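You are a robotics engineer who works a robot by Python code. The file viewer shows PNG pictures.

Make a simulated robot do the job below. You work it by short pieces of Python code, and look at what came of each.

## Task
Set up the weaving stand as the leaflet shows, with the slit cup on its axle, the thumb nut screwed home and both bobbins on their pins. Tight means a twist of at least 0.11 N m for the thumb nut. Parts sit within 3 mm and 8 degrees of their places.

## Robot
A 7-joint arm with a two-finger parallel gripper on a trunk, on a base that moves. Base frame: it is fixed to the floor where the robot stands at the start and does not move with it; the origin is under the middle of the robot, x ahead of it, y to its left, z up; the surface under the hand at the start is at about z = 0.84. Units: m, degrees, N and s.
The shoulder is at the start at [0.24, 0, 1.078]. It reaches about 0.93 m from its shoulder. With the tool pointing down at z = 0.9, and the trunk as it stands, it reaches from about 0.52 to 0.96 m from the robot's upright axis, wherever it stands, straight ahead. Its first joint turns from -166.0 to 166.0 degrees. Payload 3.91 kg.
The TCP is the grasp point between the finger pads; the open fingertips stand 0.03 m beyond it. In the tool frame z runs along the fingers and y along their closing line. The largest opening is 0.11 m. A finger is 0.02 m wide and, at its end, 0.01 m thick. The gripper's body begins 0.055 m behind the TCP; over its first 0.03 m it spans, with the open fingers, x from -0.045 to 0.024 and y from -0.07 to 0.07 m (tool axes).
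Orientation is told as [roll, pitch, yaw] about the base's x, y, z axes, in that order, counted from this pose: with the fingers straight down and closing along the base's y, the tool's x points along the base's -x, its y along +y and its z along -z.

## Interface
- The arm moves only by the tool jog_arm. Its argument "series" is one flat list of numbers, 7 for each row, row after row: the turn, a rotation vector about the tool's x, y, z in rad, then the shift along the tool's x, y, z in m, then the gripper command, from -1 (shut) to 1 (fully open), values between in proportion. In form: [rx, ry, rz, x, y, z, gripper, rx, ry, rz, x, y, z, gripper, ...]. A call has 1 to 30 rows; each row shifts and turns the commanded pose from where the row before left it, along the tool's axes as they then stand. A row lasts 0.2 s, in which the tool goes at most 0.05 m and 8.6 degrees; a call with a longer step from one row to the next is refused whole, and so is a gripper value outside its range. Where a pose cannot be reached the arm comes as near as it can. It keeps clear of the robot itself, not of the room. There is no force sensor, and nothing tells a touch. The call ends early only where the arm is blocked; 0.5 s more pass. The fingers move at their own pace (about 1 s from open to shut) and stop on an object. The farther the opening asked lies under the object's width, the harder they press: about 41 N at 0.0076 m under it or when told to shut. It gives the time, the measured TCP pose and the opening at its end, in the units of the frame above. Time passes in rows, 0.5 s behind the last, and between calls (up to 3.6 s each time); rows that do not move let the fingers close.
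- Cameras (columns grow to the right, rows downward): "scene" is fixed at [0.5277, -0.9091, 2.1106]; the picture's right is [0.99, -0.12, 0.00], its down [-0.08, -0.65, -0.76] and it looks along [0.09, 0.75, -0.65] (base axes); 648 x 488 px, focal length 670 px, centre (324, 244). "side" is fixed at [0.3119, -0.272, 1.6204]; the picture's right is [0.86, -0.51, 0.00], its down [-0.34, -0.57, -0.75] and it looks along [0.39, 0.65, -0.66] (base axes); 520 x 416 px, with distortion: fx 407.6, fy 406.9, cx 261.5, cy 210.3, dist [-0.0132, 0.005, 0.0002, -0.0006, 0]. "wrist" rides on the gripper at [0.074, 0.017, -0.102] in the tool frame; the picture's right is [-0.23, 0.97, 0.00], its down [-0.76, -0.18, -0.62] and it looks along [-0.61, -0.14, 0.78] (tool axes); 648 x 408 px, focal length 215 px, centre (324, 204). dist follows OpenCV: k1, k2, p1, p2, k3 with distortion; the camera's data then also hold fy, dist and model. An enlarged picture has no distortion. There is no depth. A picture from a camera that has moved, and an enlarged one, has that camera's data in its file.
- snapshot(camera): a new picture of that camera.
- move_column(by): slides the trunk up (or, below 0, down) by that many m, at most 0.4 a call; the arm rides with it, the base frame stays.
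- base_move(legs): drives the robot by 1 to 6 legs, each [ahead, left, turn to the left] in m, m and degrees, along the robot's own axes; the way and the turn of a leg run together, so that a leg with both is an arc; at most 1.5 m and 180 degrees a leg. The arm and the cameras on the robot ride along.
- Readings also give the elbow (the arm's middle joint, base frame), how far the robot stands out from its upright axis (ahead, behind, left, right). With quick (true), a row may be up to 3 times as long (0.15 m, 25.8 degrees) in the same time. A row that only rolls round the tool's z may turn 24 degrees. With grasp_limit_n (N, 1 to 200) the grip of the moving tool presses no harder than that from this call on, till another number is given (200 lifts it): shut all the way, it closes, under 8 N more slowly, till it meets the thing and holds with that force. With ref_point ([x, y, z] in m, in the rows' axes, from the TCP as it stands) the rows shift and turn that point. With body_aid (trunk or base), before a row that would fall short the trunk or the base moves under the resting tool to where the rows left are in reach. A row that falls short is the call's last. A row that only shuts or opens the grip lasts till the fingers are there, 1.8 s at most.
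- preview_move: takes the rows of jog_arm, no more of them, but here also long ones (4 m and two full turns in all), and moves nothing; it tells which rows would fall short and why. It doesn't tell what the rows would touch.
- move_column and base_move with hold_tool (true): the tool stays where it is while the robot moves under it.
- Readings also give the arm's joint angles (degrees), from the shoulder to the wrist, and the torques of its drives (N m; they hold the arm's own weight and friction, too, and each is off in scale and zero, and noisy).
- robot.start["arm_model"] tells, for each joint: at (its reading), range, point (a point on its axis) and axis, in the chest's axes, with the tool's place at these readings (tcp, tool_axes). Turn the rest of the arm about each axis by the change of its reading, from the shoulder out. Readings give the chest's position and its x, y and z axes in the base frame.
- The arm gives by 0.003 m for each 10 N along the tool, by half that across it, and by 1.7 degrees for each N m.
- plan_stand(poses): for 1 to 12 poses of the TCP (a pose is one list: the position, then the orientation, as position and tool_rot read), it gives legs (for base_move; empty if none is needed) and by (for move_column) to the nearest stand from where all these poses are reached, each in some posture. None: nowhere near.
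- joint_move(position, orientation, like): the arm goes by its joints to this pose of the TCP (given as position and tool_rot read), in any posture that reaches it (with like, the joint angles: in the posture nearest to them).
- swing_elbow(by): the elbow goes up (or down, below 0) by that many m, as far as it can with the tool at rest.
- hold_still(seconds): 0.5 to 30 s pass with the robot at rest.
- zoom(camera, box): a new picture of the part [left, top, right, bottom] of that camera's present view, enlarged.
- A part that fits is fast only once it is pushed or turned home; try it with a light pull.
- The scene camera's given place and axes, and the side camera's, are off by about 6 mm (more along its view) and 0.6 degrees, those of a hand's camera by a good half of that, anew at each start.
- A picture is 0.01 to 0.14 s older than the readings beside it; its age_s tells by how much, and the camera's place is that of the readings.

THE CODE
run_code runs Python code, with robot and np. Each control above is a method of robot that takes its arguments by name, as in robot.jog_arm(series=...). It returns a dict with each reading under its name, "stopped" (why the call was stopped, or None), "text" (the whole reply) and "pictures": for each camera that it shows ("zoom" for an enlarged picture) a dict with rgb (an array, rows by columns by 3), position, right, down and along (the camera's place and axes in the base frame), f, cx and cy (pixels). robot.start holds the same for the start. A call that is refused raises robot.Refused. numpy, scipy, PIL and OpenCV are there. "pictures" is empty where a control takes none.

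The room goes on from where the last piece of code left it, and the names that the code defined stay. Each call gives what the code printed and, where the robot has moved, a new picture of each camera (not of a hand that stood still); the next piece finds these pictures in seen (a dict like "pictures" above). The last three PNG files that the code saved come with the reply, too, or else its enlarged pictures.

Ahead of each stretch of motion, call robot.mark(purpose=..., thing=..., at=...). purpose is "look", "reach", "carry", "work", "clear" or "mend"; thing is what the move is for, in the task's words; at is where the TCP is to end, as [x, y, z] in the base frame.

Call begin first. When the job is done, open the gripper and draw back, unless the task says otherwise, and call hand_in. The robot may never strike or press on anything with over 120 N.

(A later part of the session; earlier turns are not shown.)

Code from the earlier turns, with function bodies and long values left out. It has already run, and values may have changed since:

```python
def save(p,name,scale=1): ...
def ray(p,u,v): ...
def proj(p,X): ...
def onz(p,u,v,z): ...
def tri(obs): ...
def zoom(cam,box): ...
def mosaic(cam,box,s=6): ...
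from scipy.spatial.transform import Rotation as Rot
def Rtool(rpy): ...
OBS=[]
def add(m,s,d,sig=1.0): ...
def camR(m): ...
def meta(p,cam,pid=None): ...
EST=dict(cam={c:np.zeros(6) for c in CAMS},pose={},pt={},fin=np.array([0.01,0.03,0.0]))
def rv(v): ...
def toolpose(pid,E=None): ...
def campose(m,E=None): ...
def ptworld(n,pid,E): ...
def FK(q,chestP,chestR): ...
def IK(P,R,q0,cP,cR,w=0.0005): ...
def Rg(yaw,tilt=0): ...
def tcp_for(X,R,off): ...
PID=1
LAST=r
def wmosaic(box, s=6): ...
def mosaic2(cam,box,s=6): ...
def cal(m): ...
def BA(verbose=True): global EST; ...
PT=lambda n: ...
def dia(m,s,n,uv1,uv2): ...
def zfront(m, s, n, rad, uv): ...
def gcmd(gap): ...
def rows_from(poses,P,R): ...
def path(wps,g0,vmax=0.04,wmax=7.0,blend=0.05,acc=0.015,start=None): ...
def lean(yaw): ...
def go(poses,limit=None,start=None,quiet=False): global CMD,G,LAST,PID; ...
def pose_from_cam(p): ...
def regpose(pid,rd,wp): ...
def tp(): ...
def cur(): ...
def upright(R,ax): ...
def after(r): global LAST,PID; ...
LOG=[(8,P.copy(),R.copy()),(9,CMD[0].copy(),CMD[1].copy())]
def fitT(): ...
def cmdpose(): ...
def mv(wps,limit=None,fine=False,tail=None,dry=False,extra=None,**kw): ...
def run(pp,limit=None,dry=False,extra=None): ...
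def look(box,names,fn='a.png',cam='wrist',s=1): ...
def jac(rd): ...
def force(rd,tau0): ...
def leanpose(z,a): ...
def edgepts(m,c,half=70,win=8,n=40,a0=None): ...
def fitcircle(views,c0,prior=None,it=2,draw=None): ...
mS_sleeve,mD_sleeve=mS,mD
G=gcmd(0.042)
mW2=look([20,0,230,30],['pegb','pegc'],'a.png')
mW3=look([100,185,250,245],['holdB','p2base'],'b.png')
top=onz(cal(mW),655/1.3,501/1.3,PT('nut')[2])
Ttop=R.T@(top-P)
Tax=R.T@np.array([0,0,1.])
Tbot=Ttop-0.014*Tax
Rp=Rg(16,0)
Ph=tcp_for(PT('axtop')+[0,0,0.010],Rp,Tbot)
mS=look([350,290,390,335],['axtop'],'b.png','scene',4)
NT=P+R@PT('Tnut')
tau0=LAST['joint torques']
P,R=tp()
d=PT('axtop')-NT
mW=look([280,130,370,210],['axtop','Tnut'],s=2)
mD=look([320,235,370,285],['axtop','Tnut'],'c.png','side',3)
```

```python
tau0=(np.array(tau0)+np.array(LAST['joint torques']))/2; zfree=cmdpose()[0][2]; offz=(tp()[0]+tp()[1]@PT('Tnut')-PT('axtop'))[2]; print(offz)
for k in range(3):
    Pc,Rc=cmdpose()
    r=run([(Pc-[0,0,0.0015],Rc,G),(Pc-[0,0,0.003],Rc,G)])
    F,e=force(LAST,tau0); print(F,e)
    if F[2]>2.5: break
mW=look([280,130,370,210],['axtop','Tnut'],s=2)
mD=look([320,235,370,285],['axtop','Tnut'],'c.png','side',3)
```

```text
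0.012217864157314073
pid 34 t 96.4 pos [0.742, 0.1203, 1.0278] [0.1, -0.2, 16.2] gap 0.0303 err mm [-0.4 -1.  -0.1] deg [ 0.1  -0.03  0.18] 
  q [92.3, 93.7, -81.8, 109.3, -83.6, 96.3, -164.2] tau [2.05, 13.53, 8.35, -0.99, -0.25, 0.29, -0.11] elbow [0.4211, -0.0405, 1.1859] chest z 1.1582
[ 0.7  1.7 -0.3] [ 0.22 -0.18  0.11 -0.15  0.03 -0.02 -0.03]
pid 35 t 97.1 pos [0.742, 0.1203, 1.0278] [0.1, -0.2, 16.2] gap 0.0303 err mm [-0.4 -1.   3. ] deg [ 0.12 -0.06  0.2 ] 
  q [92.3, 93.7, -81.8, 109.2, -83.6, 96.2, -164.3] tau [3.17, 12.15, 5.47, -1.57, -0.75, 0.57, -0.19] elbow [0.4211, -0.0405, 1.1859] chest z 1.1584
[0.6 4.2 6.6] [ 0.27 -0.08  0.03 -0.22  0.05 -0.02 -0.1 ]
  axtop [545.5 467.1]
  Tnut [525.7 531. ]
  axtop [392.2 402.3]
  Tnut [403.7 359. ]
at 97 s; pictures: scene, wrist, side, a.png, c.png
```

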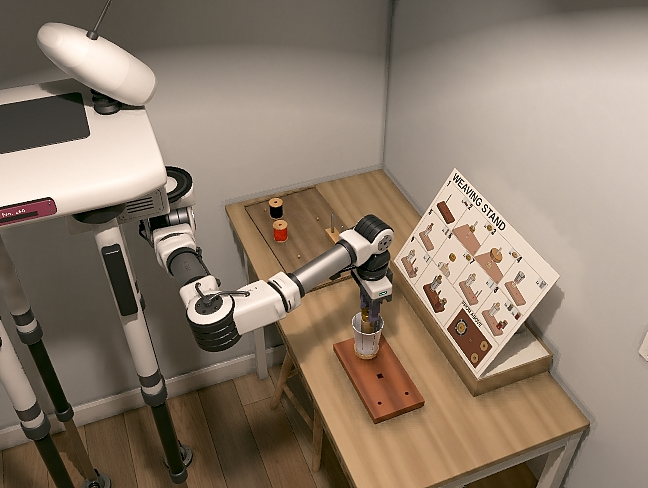

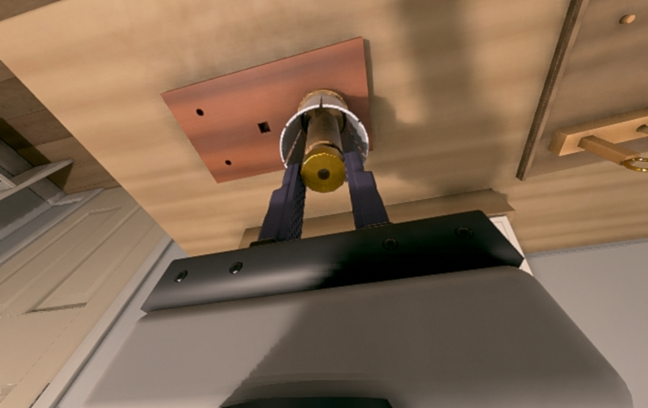

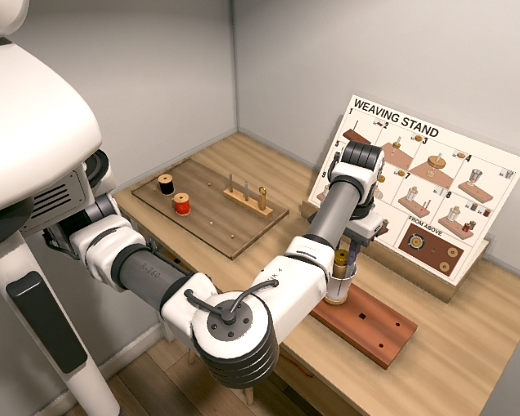

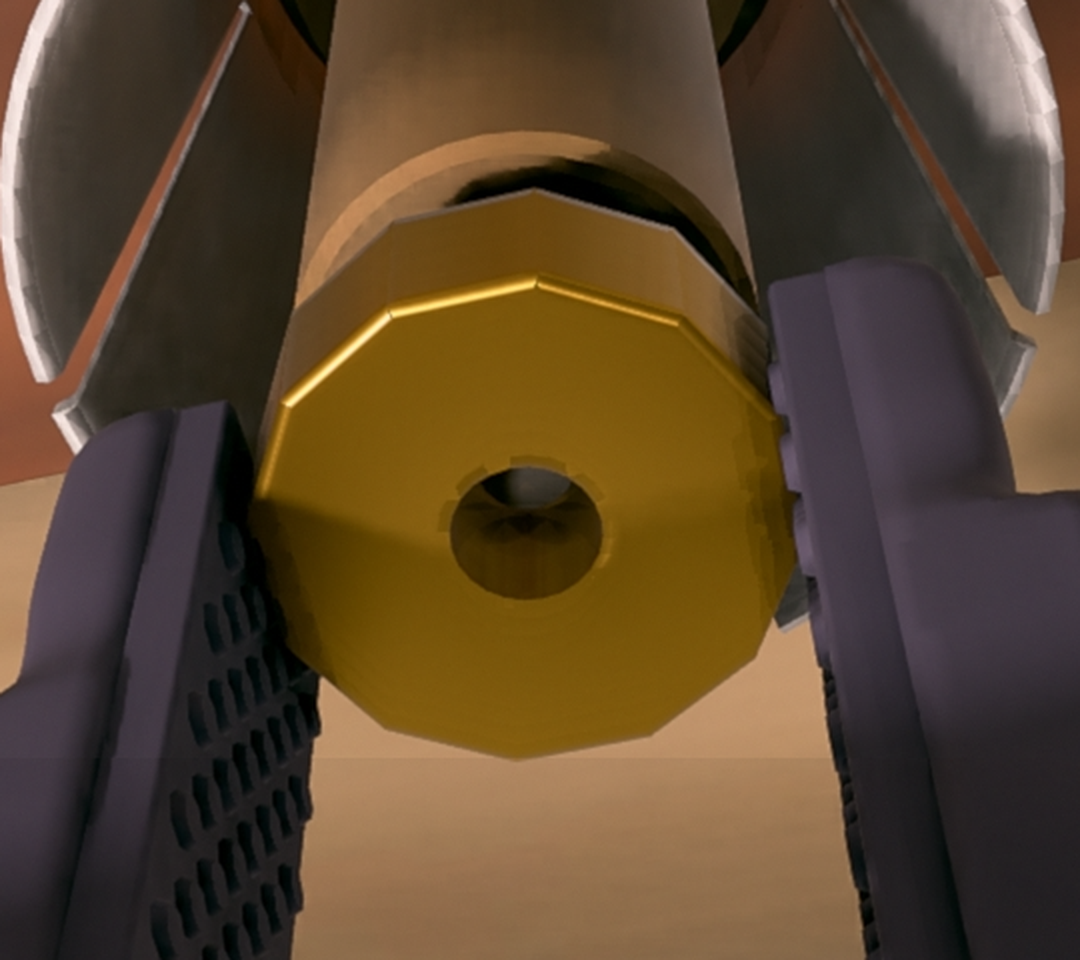

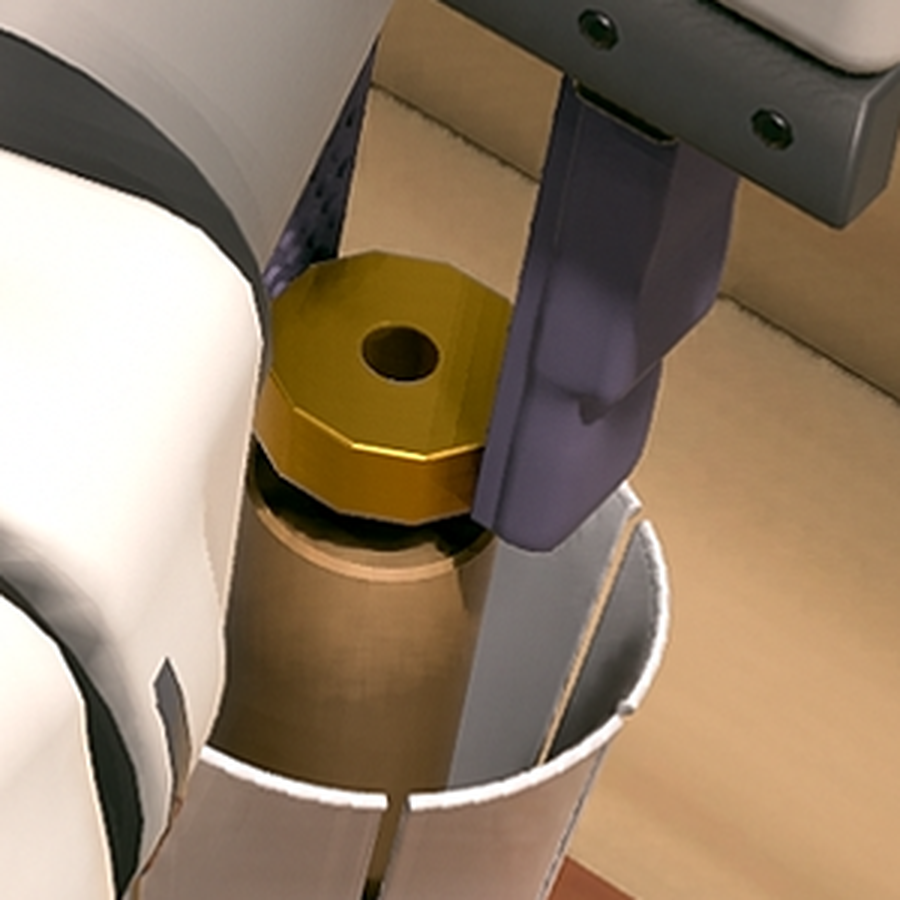

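```python
def twist(steps,ref,g=None,limit=None,pre=None,post=None):
    """steps: list of degrees (+ = clockwise from above) about the tool's z through ref."""
    global PID,LAST,G
    Q,t=fitT(); P,R=Q@LOG[-1][1]+t,Q@LOG[-1][2]; ref=np.array(ref,float); rows=[]
    g=G if g is None else g
    seq=list(pre or [])+[(a,np.zeros(3),g) for a in steps]+list(post or [])
    for a,dw,gg in seq:
        sh=R.T@np.array(dw,float); rows+=[0,0,float(np.radians(a))]+[float(x) for x in sh]+[float(gg)]
        X=P+R@ref+dw; R=R@rv(np.array([0,0,np.radians(a)])); P=X-R@ref
    kw=dict(series=rows,ref_point=[float(x) for x in ref])
    if limit: kw['grasp_limit_n']=limit
    r=robot.jog_arm(**kw); after(r); G=seq[-1][2]; LOG.append((PID,Q.T@(P-t),Q.T@R))
    Pa,Ra=tp()
    print('pid',PID,'t',r['clock'],r['stopped'],r['position'],r['tool_rot'],'gap',r['finger_gap'],'err',((Pa-P)*1000).round(1),np.degrees(Rot.from_matrix(Ra@R.T).as_rotvec()).round(2),'\n  q',r['joint angles'],'tau',r['joint torques'])
    return r
def ease(total,vmax=21):
    n=int(np.ceil(abs(total)/vmax))+2; w=np.ones(n); w[0]=w[-1]=.3; w[1]=w[-2]=.72
    return list(total*w/w.sum())
mD0=mD
REF=PT('Tnut')*[1,1,0]
r=twist(ease(324),REF,limit=12,pre=[(0,np.array([0,0.0006,-0.0002]),G)])
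print(force(LAST,tau0))
mW=look([280,130,370,210],['axtop','Tnut'],s=2)
mD=look([320,235,370,285],['axtop','Tnut'],'c.png','side',3)
mS=look([350,290,390,335],['axtop','Tnut'],'b.png','scene',4)
```

```text
pid 36 t 101.3 None [0.742, 0.1235, 1.0257] [-0.2, -0.2, 52.1] gap 0.0306 err [-0.6 -1.4  1.9] [-0.07 -0.32  0.03] 
  q [92.9, 111.5, -94.4, 109.6, -70.9, 78.8, 156.3] tau [-0.08, 13.04, 7.15, -2.7, -0.41, -0.56, 0.02]
(array([-3.2,  0.7,  2.8]), array([-0.75,  0.21, -0.71, -1.63,  0.11,  0.05,  0.11]))
  axtop [530.9 485. ]
  Tnut [525.7 531. ]
  axtop [392.2 402.3]
  Tnut [401.1 365.7]
  axtop [438.6 581.8]
  Tnut [433.1 534. ]
at 101 s; pictures: scene, wrist, side, a.png, c.png, b.png
```

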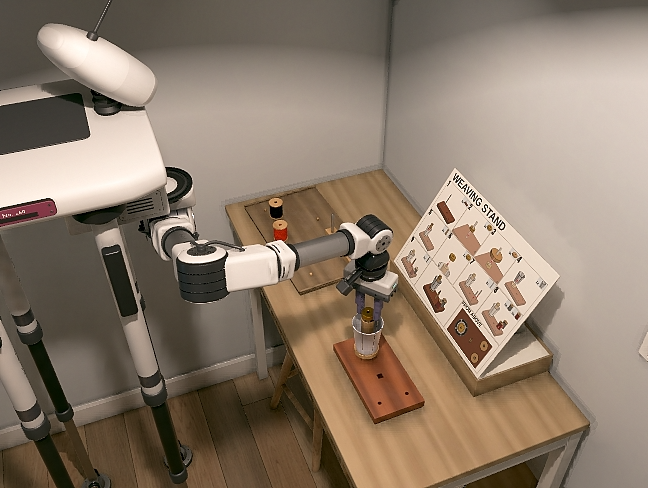

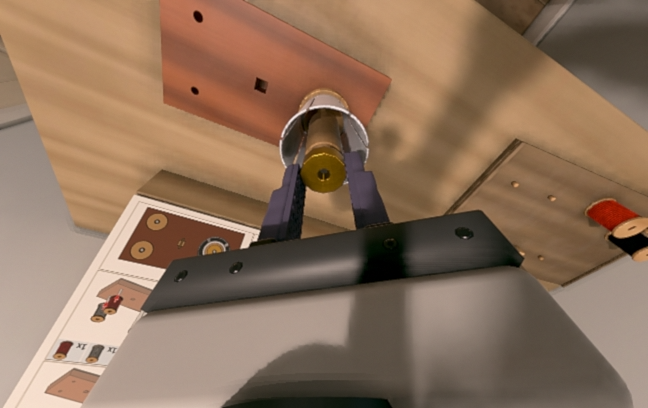

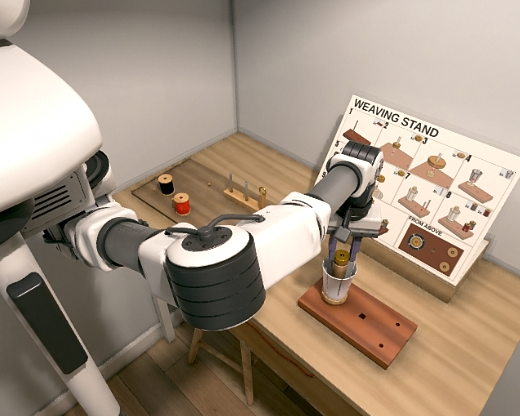

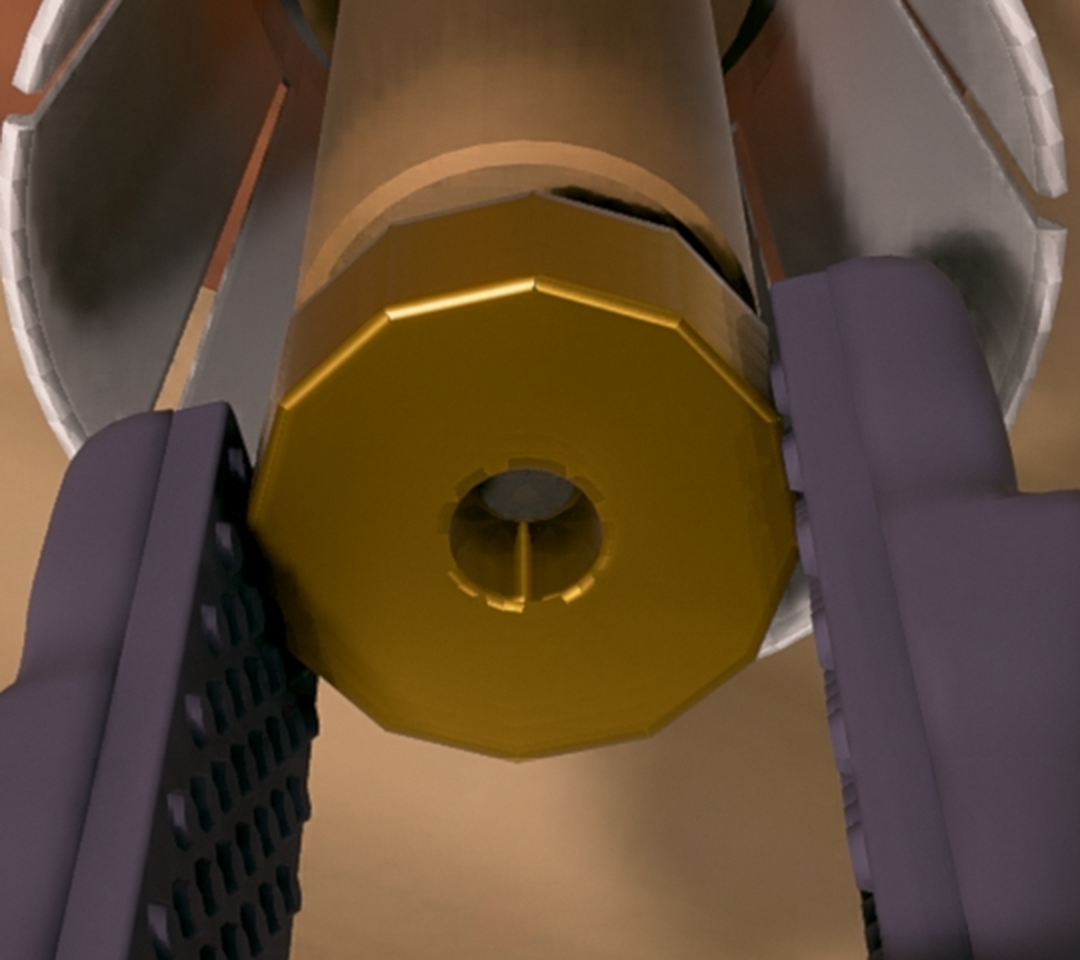

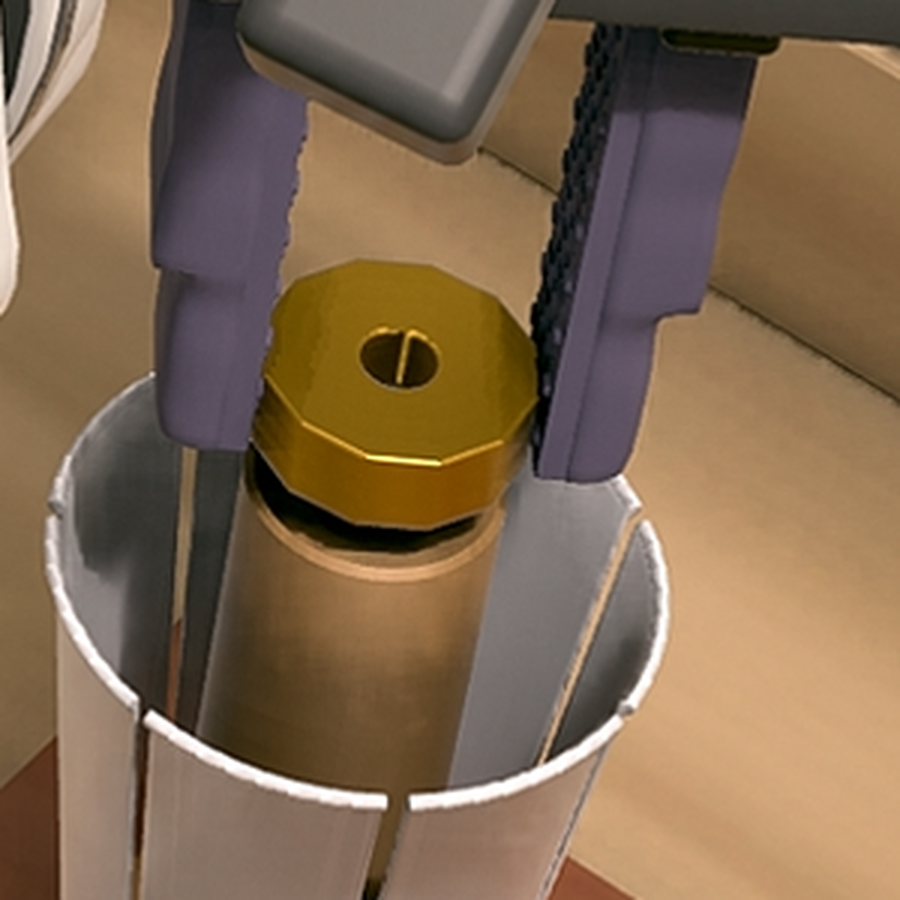

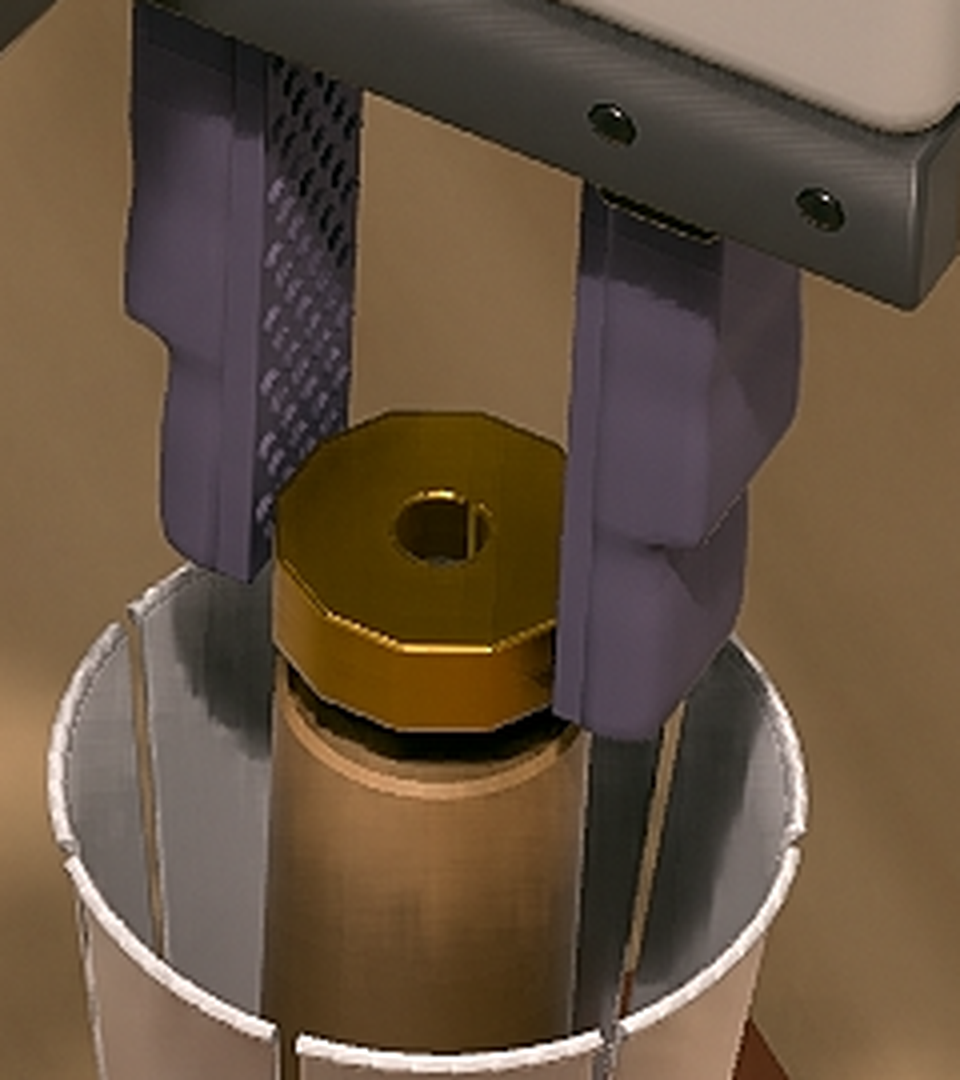

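```python
def nuth(mD,uvD,mS=None,uvS=None):
    out=[]
    for m,uv in ((mD,uvD),(mS,uvS)):
        if m is None: continue
        o,d=ray(cal(m),*uv); A=PT('axtop'); h=(A-o)[:2]@d[:2]/(d[:2]@d[:2]); out.append(round((o[2]+h*d[2]-A[2])*1000,2))
    return out
print('before',nuth(mD0,(401/3,353/3)),'now',nuth(mD,(400/3,359/3),mS,(441/4,528/4)))
Pc,Rc=cmdpose(); print('cmd axis - axle',((Pc+Rc@REF-PT('axtop'))*1000).round(2))
GC=gcmd(0.023); GO=gcmd(0.042); Z3=np.zeros(3)
r=twist([4,4],REF,post=[(0,Z3,GO)])
Pc,Rc=cmdpose(); dxy=Rc@REF+[-0.00025,0.00005,0]; dxy[2]=0
r=twist(ease(-330,23),Z3,pre=[(0,dxy,GO)])
mW=look([280,130,370,210],['axtop'],s=2)
mD=look([320,235,370,285],['axtop'],'c.png','side',3)
```

```text
before [np.float64(8.25)] now [np.float64(7.26), np.float64(7.28)]
cmd axis - axle [-0.53  0.17 26.21]
pid 37 t 102.3 None [0.7423, 0.1224, 1.025] [-0.2, -0.3, 43.9] gap 0.0418 err [ 0.6 -1.1  0.2] [-0.09 -0.38 -0.15] 
  q [92.6, 112.4, -95.3, 109.5, -70.3, 77.7, 164.2] tau [0.43, 13.41, 7.8, -1.76, 0.06, 0.01, -0.11]
pid 38 t 106.3 None [0.7403, 0.1194, 1.025] [0.2, -0.1, 14.4] gap 0.0418 err [-0.2 -0.8 -0.2] [0.09 0.   0.2 ] 
  q [92.4, 92.6, -80.9, 109.5, -84.2, 97.4, -162.3] tau [0.21, 13.5, 7.99, -0.55, 0.02, 0.02, 0.02]
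  axtop [542.9 529.8]
  axtop [392.2 402.3]
at 106 s; pictures: scene, wrist, side, a.png, c.png
```

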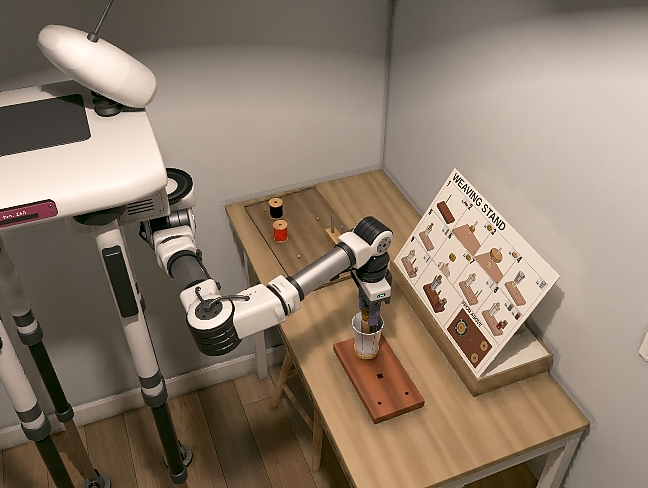

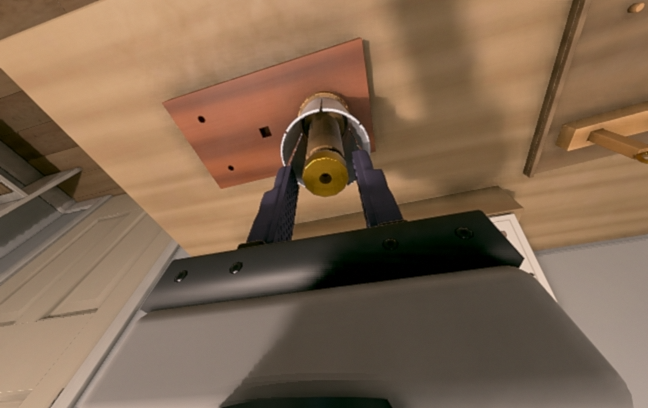

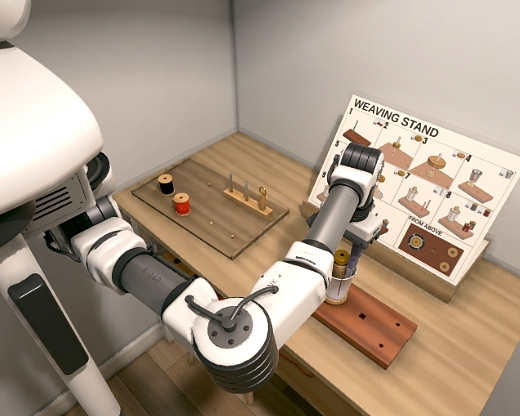

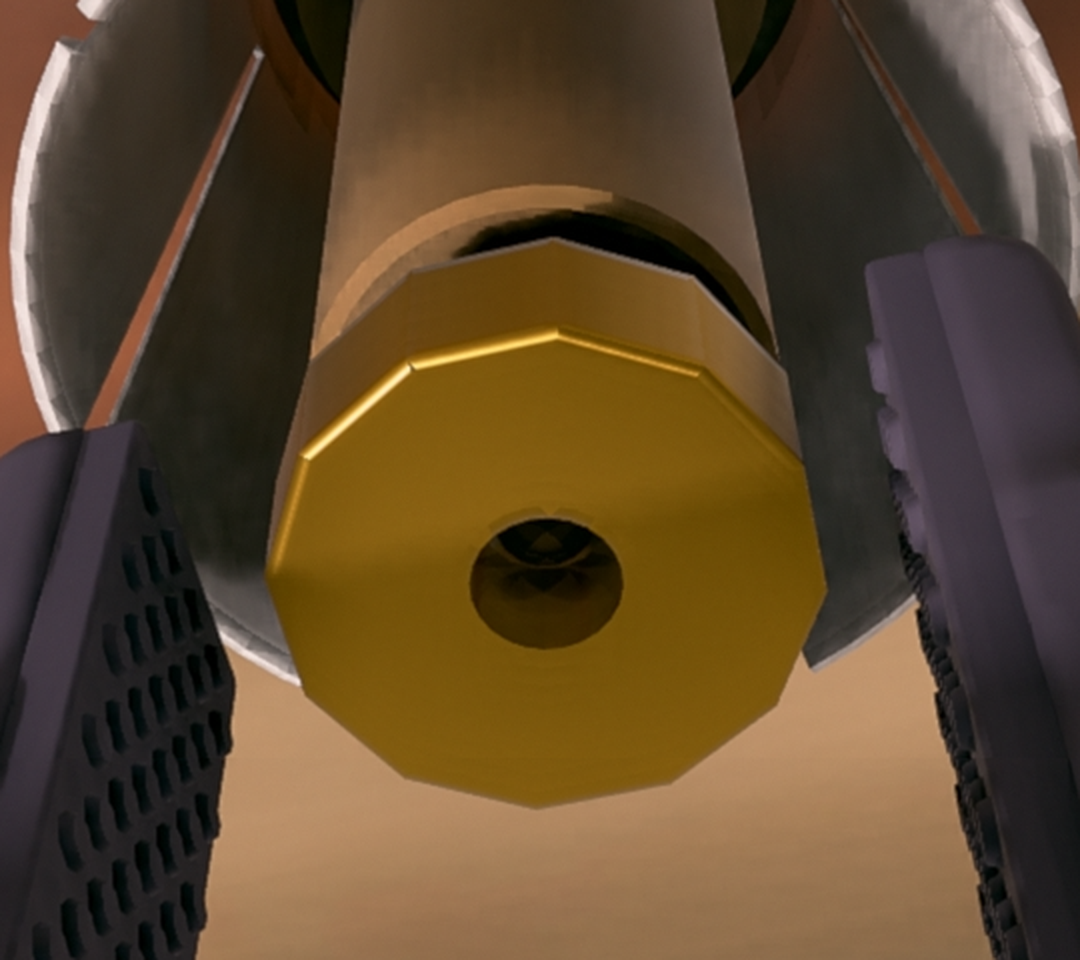

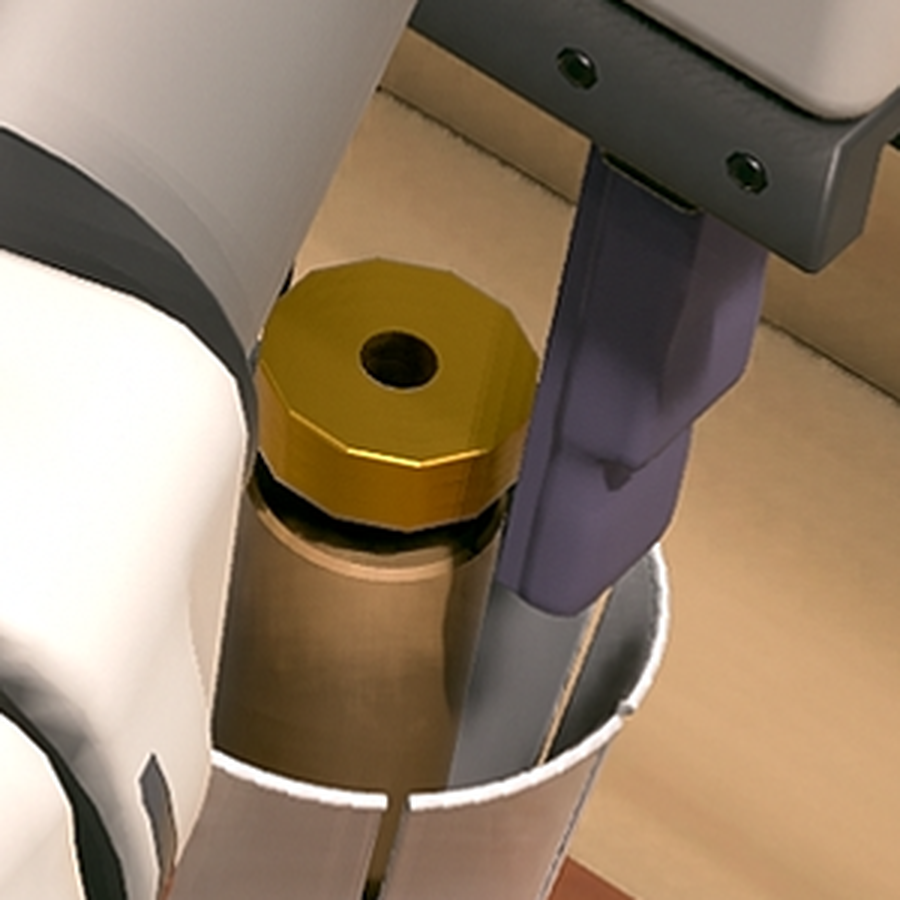

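```python
P,R=tp(); X=onz(cal(mW),547/2,584/2,PT('axtop')[2]+0.0072); print('nut in tool',(R.T@(X-P)*1000).round(2), 'world',((X-P)*1000).round(2))
o,d=ray(cal(mW),547/2,584/2); o=R.T@(o-P); d=R.T@d
for z in (.0188,.0195,.020): print(z,((o+d*(z-o[2])/d[2])*1000).round(2))
tauB=LAST['joint torques']
dw=R@((o+d*(.0192-o[2])/d[2])*[1,1,0]); dw[2]=0; dw*=0.8; print(dw)
r=twist(ease(330,23),Z3,g=GC,limit=10,pre=[(0,dw,GO),(0,Z3,GC)])
print(force(LAST,[0.43,13.41,7.8,-1.76,0.06,0.01,-0.06]))
mD=look([320,235,370,285],['axtop'],'c.png','side',3)
mS=look([350,290,390,335],['axtop'],'b.png','scene',4)
```

```text
nut in tool [-0.42  0.62 18.82] world [  0.27   0.73 -18.81]
0.0188 [-0.41  0.62 18.8 ]
0.0195 [-0.84  0.53 19.5 ]
0.02 [-1.14  0.47 20.  ]
[0.00039837 0.00056927 0.        ]
pid 39 t 111.7 None [0.7387, 0.1205, 1.0224] [-0.3, -0.3, 43.8] gap 0.0305 err [ 0.8 -1.1 -1.8] [-0.12 -0.19 -0.23] 
  q [93.0, 111.7, -95.0, 109.9, -71.0, 78.1, 164.5] tau [-0.09, 13.53, 7.38, -2.47, 0.14, 0.0, -0.08]
(array([-0.1, -0.2,  0.2]), array([-0.42,  0.2 , -0.41, -0.77,  0.05,  0.03, -0.02]))
  axtop [392.2 402.3]
  axtop [438.6 581.8]
at 112 s; pictures: scene, wrist, side, c.png, b.png
```

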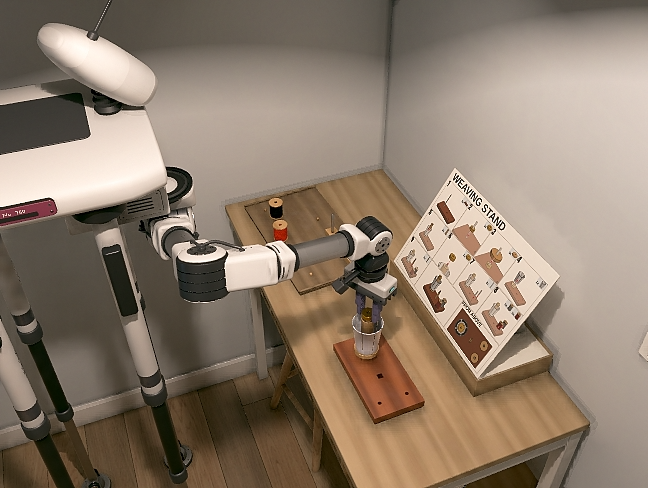

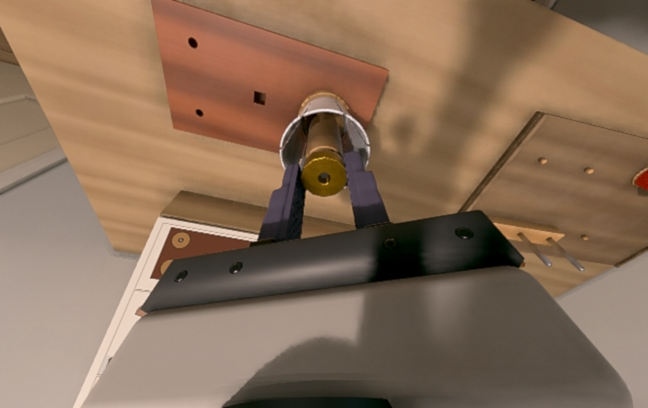

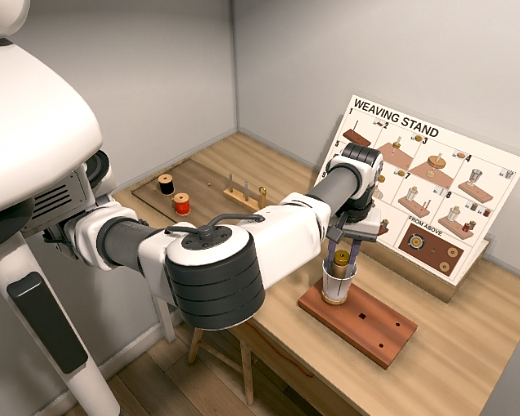

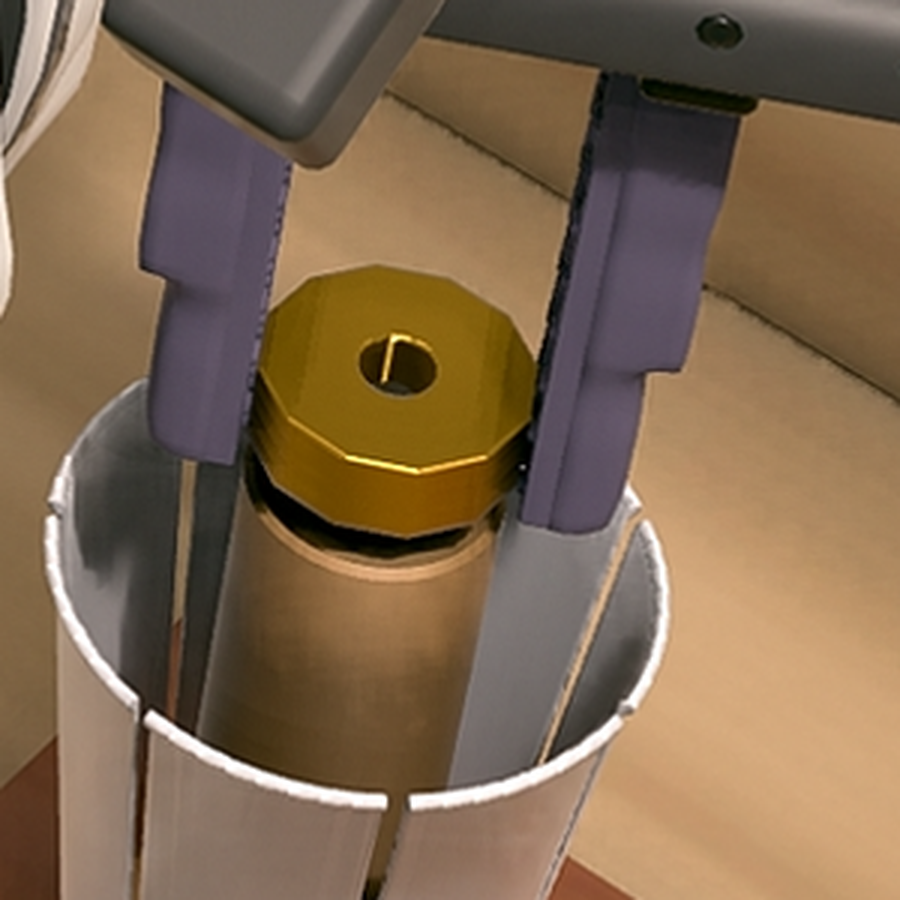

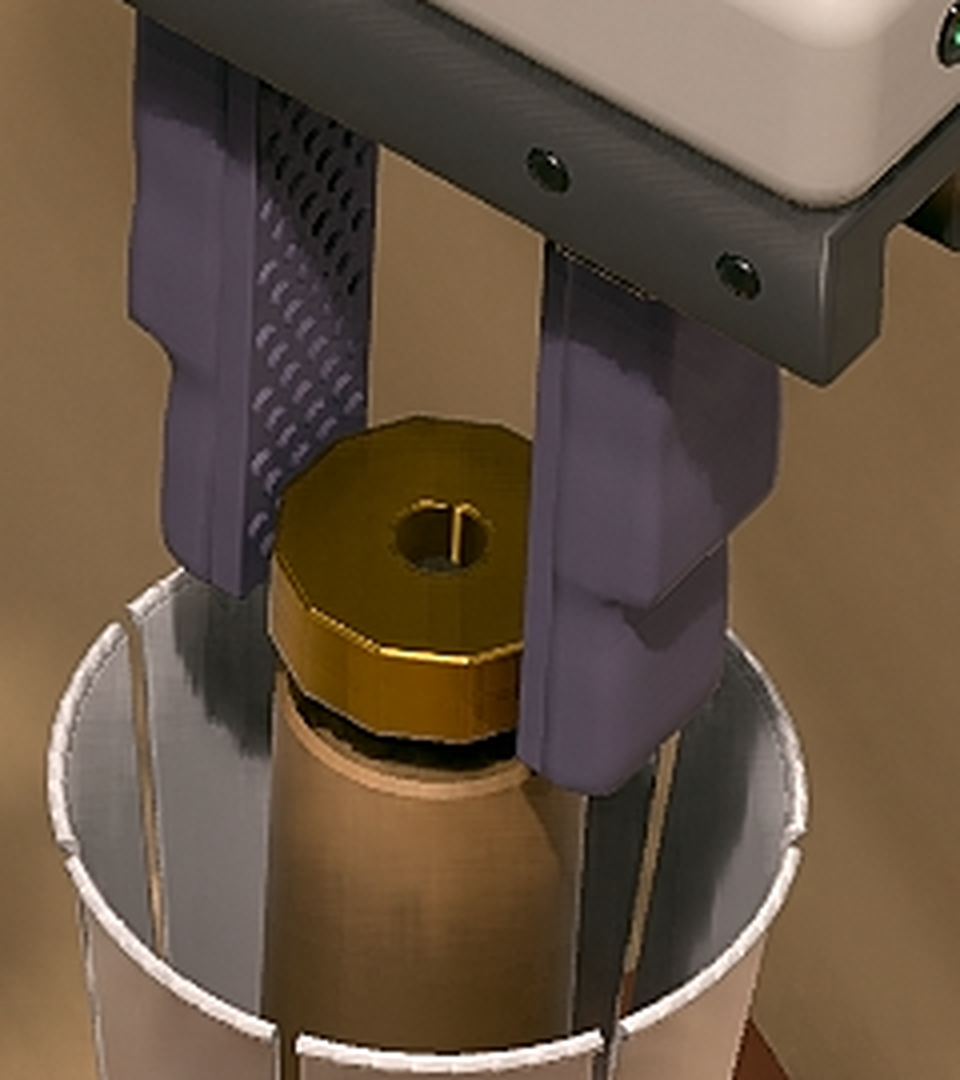

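```python
print(nuth(mD,(398.5/3,366/3),mS,(440/4,537/4)))
def rewind(dz=-0.00115,a=330):
    return twist(ease(-a,23),Z3,g=GO,pre=[(0,Z3,GO),(0,np.array([0,0,dz]),GO)])
def stroke(a=330,limit=10):
    return twist(ease(a,23),Z3,g=GC,limit=limit,pre=[(0,Z3,GC)])
tauE=[0.2,13.45,7.6,-2.0,0.08,0.0,-0.08]
for k in range(2):
    rewind(); r=stroke(); print(force(LAST,tauE))
    mD=look([320,235,370,285],[],'abc'[k]+'.png','side',3)
    if abs(LAST['joint torques'][6]+0.07)>0.14 or LAST['finger_gap']>0.031: break
```

```text
[np.float64(6.08), np.float64(6.06)]
pid 40 t 116.3 None [0.7389, 0.1201, 1.0235] [0.3, -0.3, 14.4] gap 0.0415 err [-0.3  0.2  1.1] [ 0.08 -0.07  0.33] 
  q [92.4, 92.3, -80.6, 109.8, -84.4, 97.7, -162.0] tau [0.46, 14.42, 7.89, -0.7, 0.12, 0.1, -0.03]
pid 41 t 121.3 None [0.7408, 0.1209, 1.0227] [-0.3, 0.0, 43.9] gap 0.0308 err [ 0.5 -1.6 -1.8] [-0.28 -0.27 -0.29] 
  q [93.1, 110.9, -94.4, 110.0, -71.7, 78.9, 164.8] tau [-1.06, 12.87, 8.07, -1.8, 0.55, -0.45, -0.02]
(array([-0.8, -2.6,  0.3]), array([ 0.01, -0.11, -0.06, -0.44,  0.04,  0.  ,  0.06]))
pid 42 t 125.9 None [0.7408, 0.1208, 1.0226] [0.2, -0.1, 13.9] gap 0.0416 err [ 1.1 -0.8 -0.4] [ 0.    0.1  -0.21] 
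  q [92.2, 92.4, -80.7, 109.5, -84.5, 97.8, -161.7] tau [1.09, 14.47, 8.88, -0.51, 0.0, 0.1, -0.14]
pid 43 t 131.7 None [0.7401, 0.1202, 1.021] [-0.2, -0.1, 43.8] gap 0.0306 err [ 0.4 -0.7 -1.9] [-0.13 -0.02 -0.21] 
  q [93.3, 111.1, -93.6, 109.7, -71.2, 79.7, 164.6] tau [0.54, 16.57, 11.51, -3.8, -0.15, 0.09, 0.02]
(array([ -0.1,   1. , -11.3]), array([-0.08, -0.02, -0.01, -0.07, -0.  ,  0.01,  0.1 ]))
at 132 s; pictures: scene, wrist, side, a.png, b.png
```

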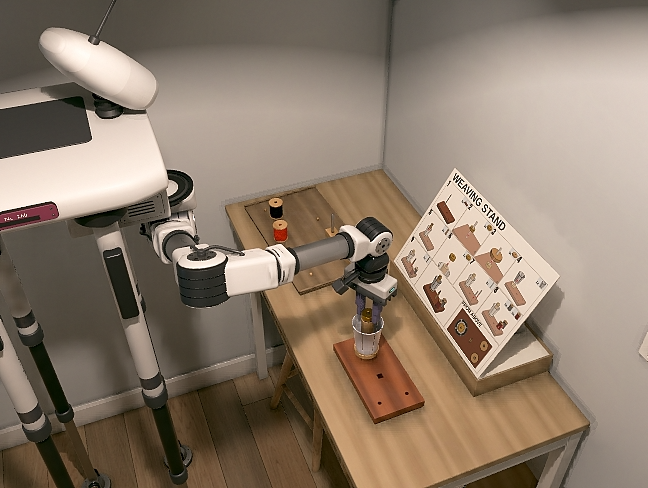

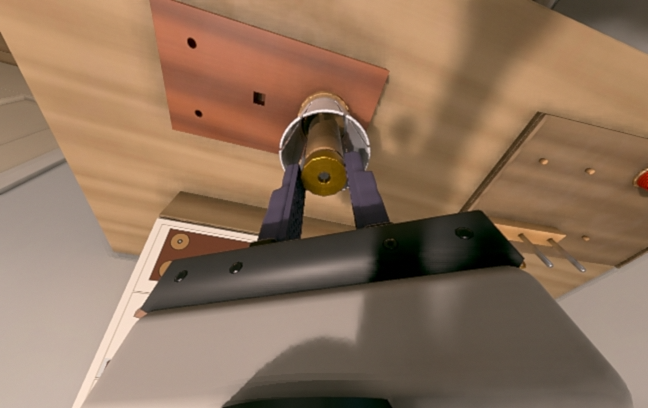

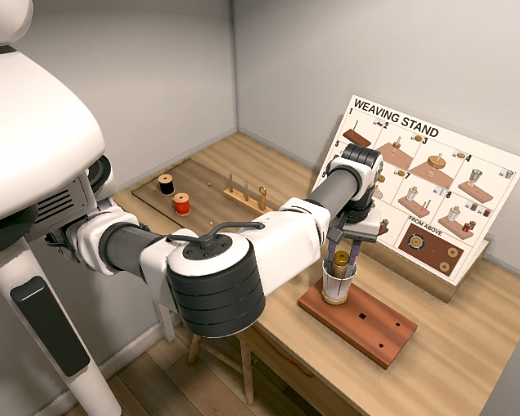

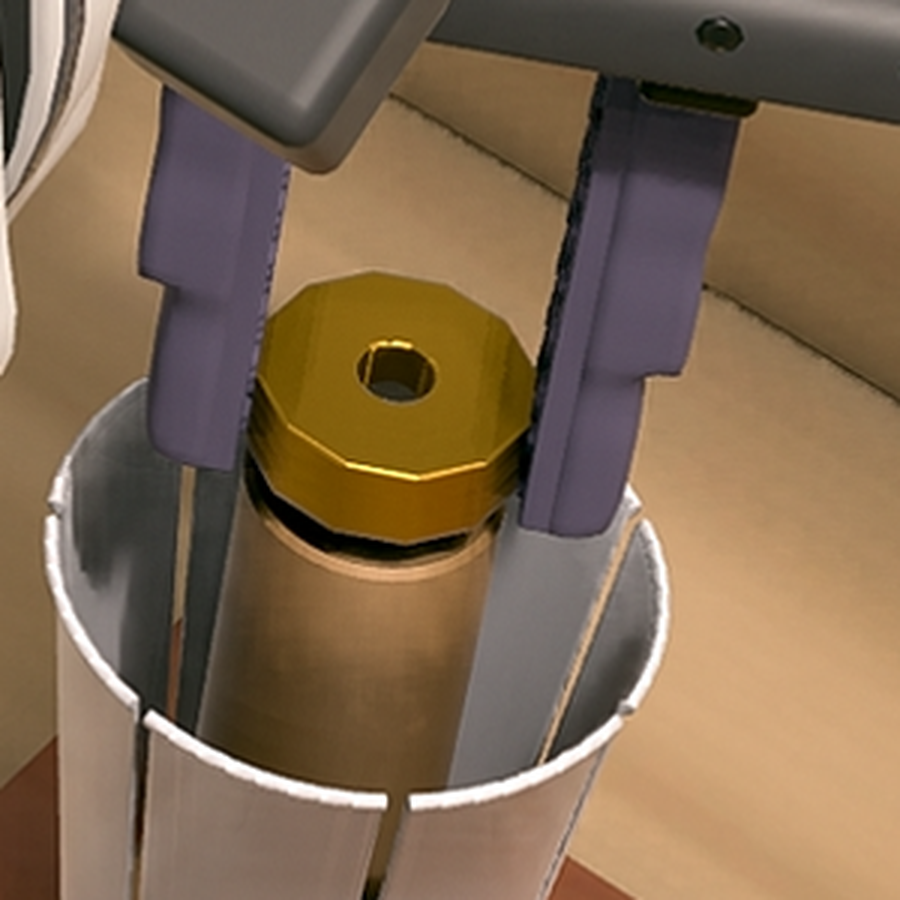

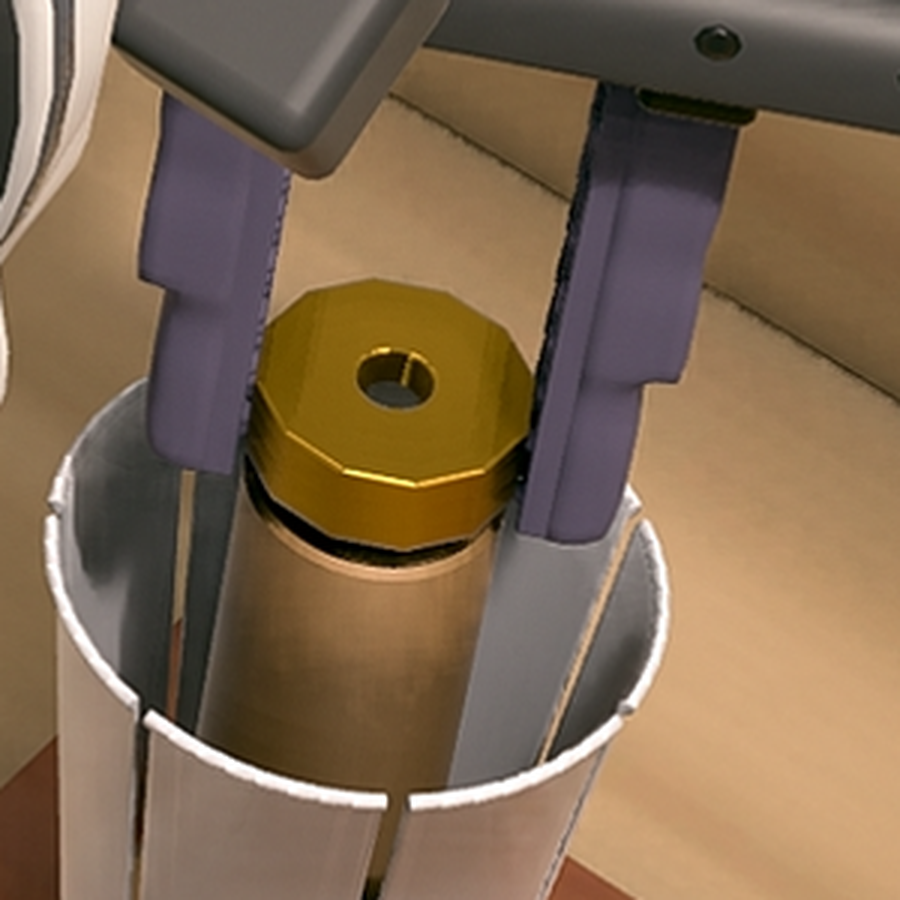

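```python
print(nuth(mD,(395.5/3,379/3)), LAST['chest position'])
def stroke(a=330,limit=10,dz=-0.00115):
    st=ease(a,23); mid=len(st)//2
    seq=[(0,Z3,GC)]+[(s_,np.array([0,0,dz/2]) if i in (0,len(st)-1) else Z3,GC) for i,s_ in enumerate(st)]
    return twist([],Z3,g=GC,limit=limit,pre=seq)
rewind(-0.0012); r=stroke(); print(force(LAST,tauE), LAST['chest position'])
mD=look([320,235,370,285],[],'a.png','side',3)
mW=look([280,130,370,210],['axtop'],'b.png',s=2)
```

```text
[np.float64(3.89)] [0.2138, 0.2776, 1.1507]
pid 44 t 136.9 None [0.7399, 0.12, 1.0205] [0.2, -0.3, 13.9] gap 0.0415 err [ 1.3 -1.  -0.5] [ 0.18 -0.08 -0.12] 
  q [92.2, 91.7, -80.1, 109.6, -84.9, 98.4, -161.7] tau [1.25, 13.67, 8.16, -0.12, -0.06, -0.03, -0.05]
pid 45 t 142.3 None [0.7388, 0.1207, 1.02] [-0.2, -0.5, 44.1] gap 0.0311 err [ 0.5 -0.1 -0.3] [ 0.19 -0.38 -0.01] 
  q [93.4, 108.7, -92.5, 110.0, -73.1, 80.9, 165.2] tau [0.72, 12.85, 7.33, -1.07, 0.57, 0.58, 0.08]
(array([ 3.3, -0.6, -0. ]), array([ 0.2 , -0.41,  0.29, -0.  ,  0.  , -0.  ,  0.16])) [0.2135, 0.2789, 1.1542]
  axtop [530.5 549.9]
at 142 s; pictures: scene, wrist, side, a.png, b.png
```

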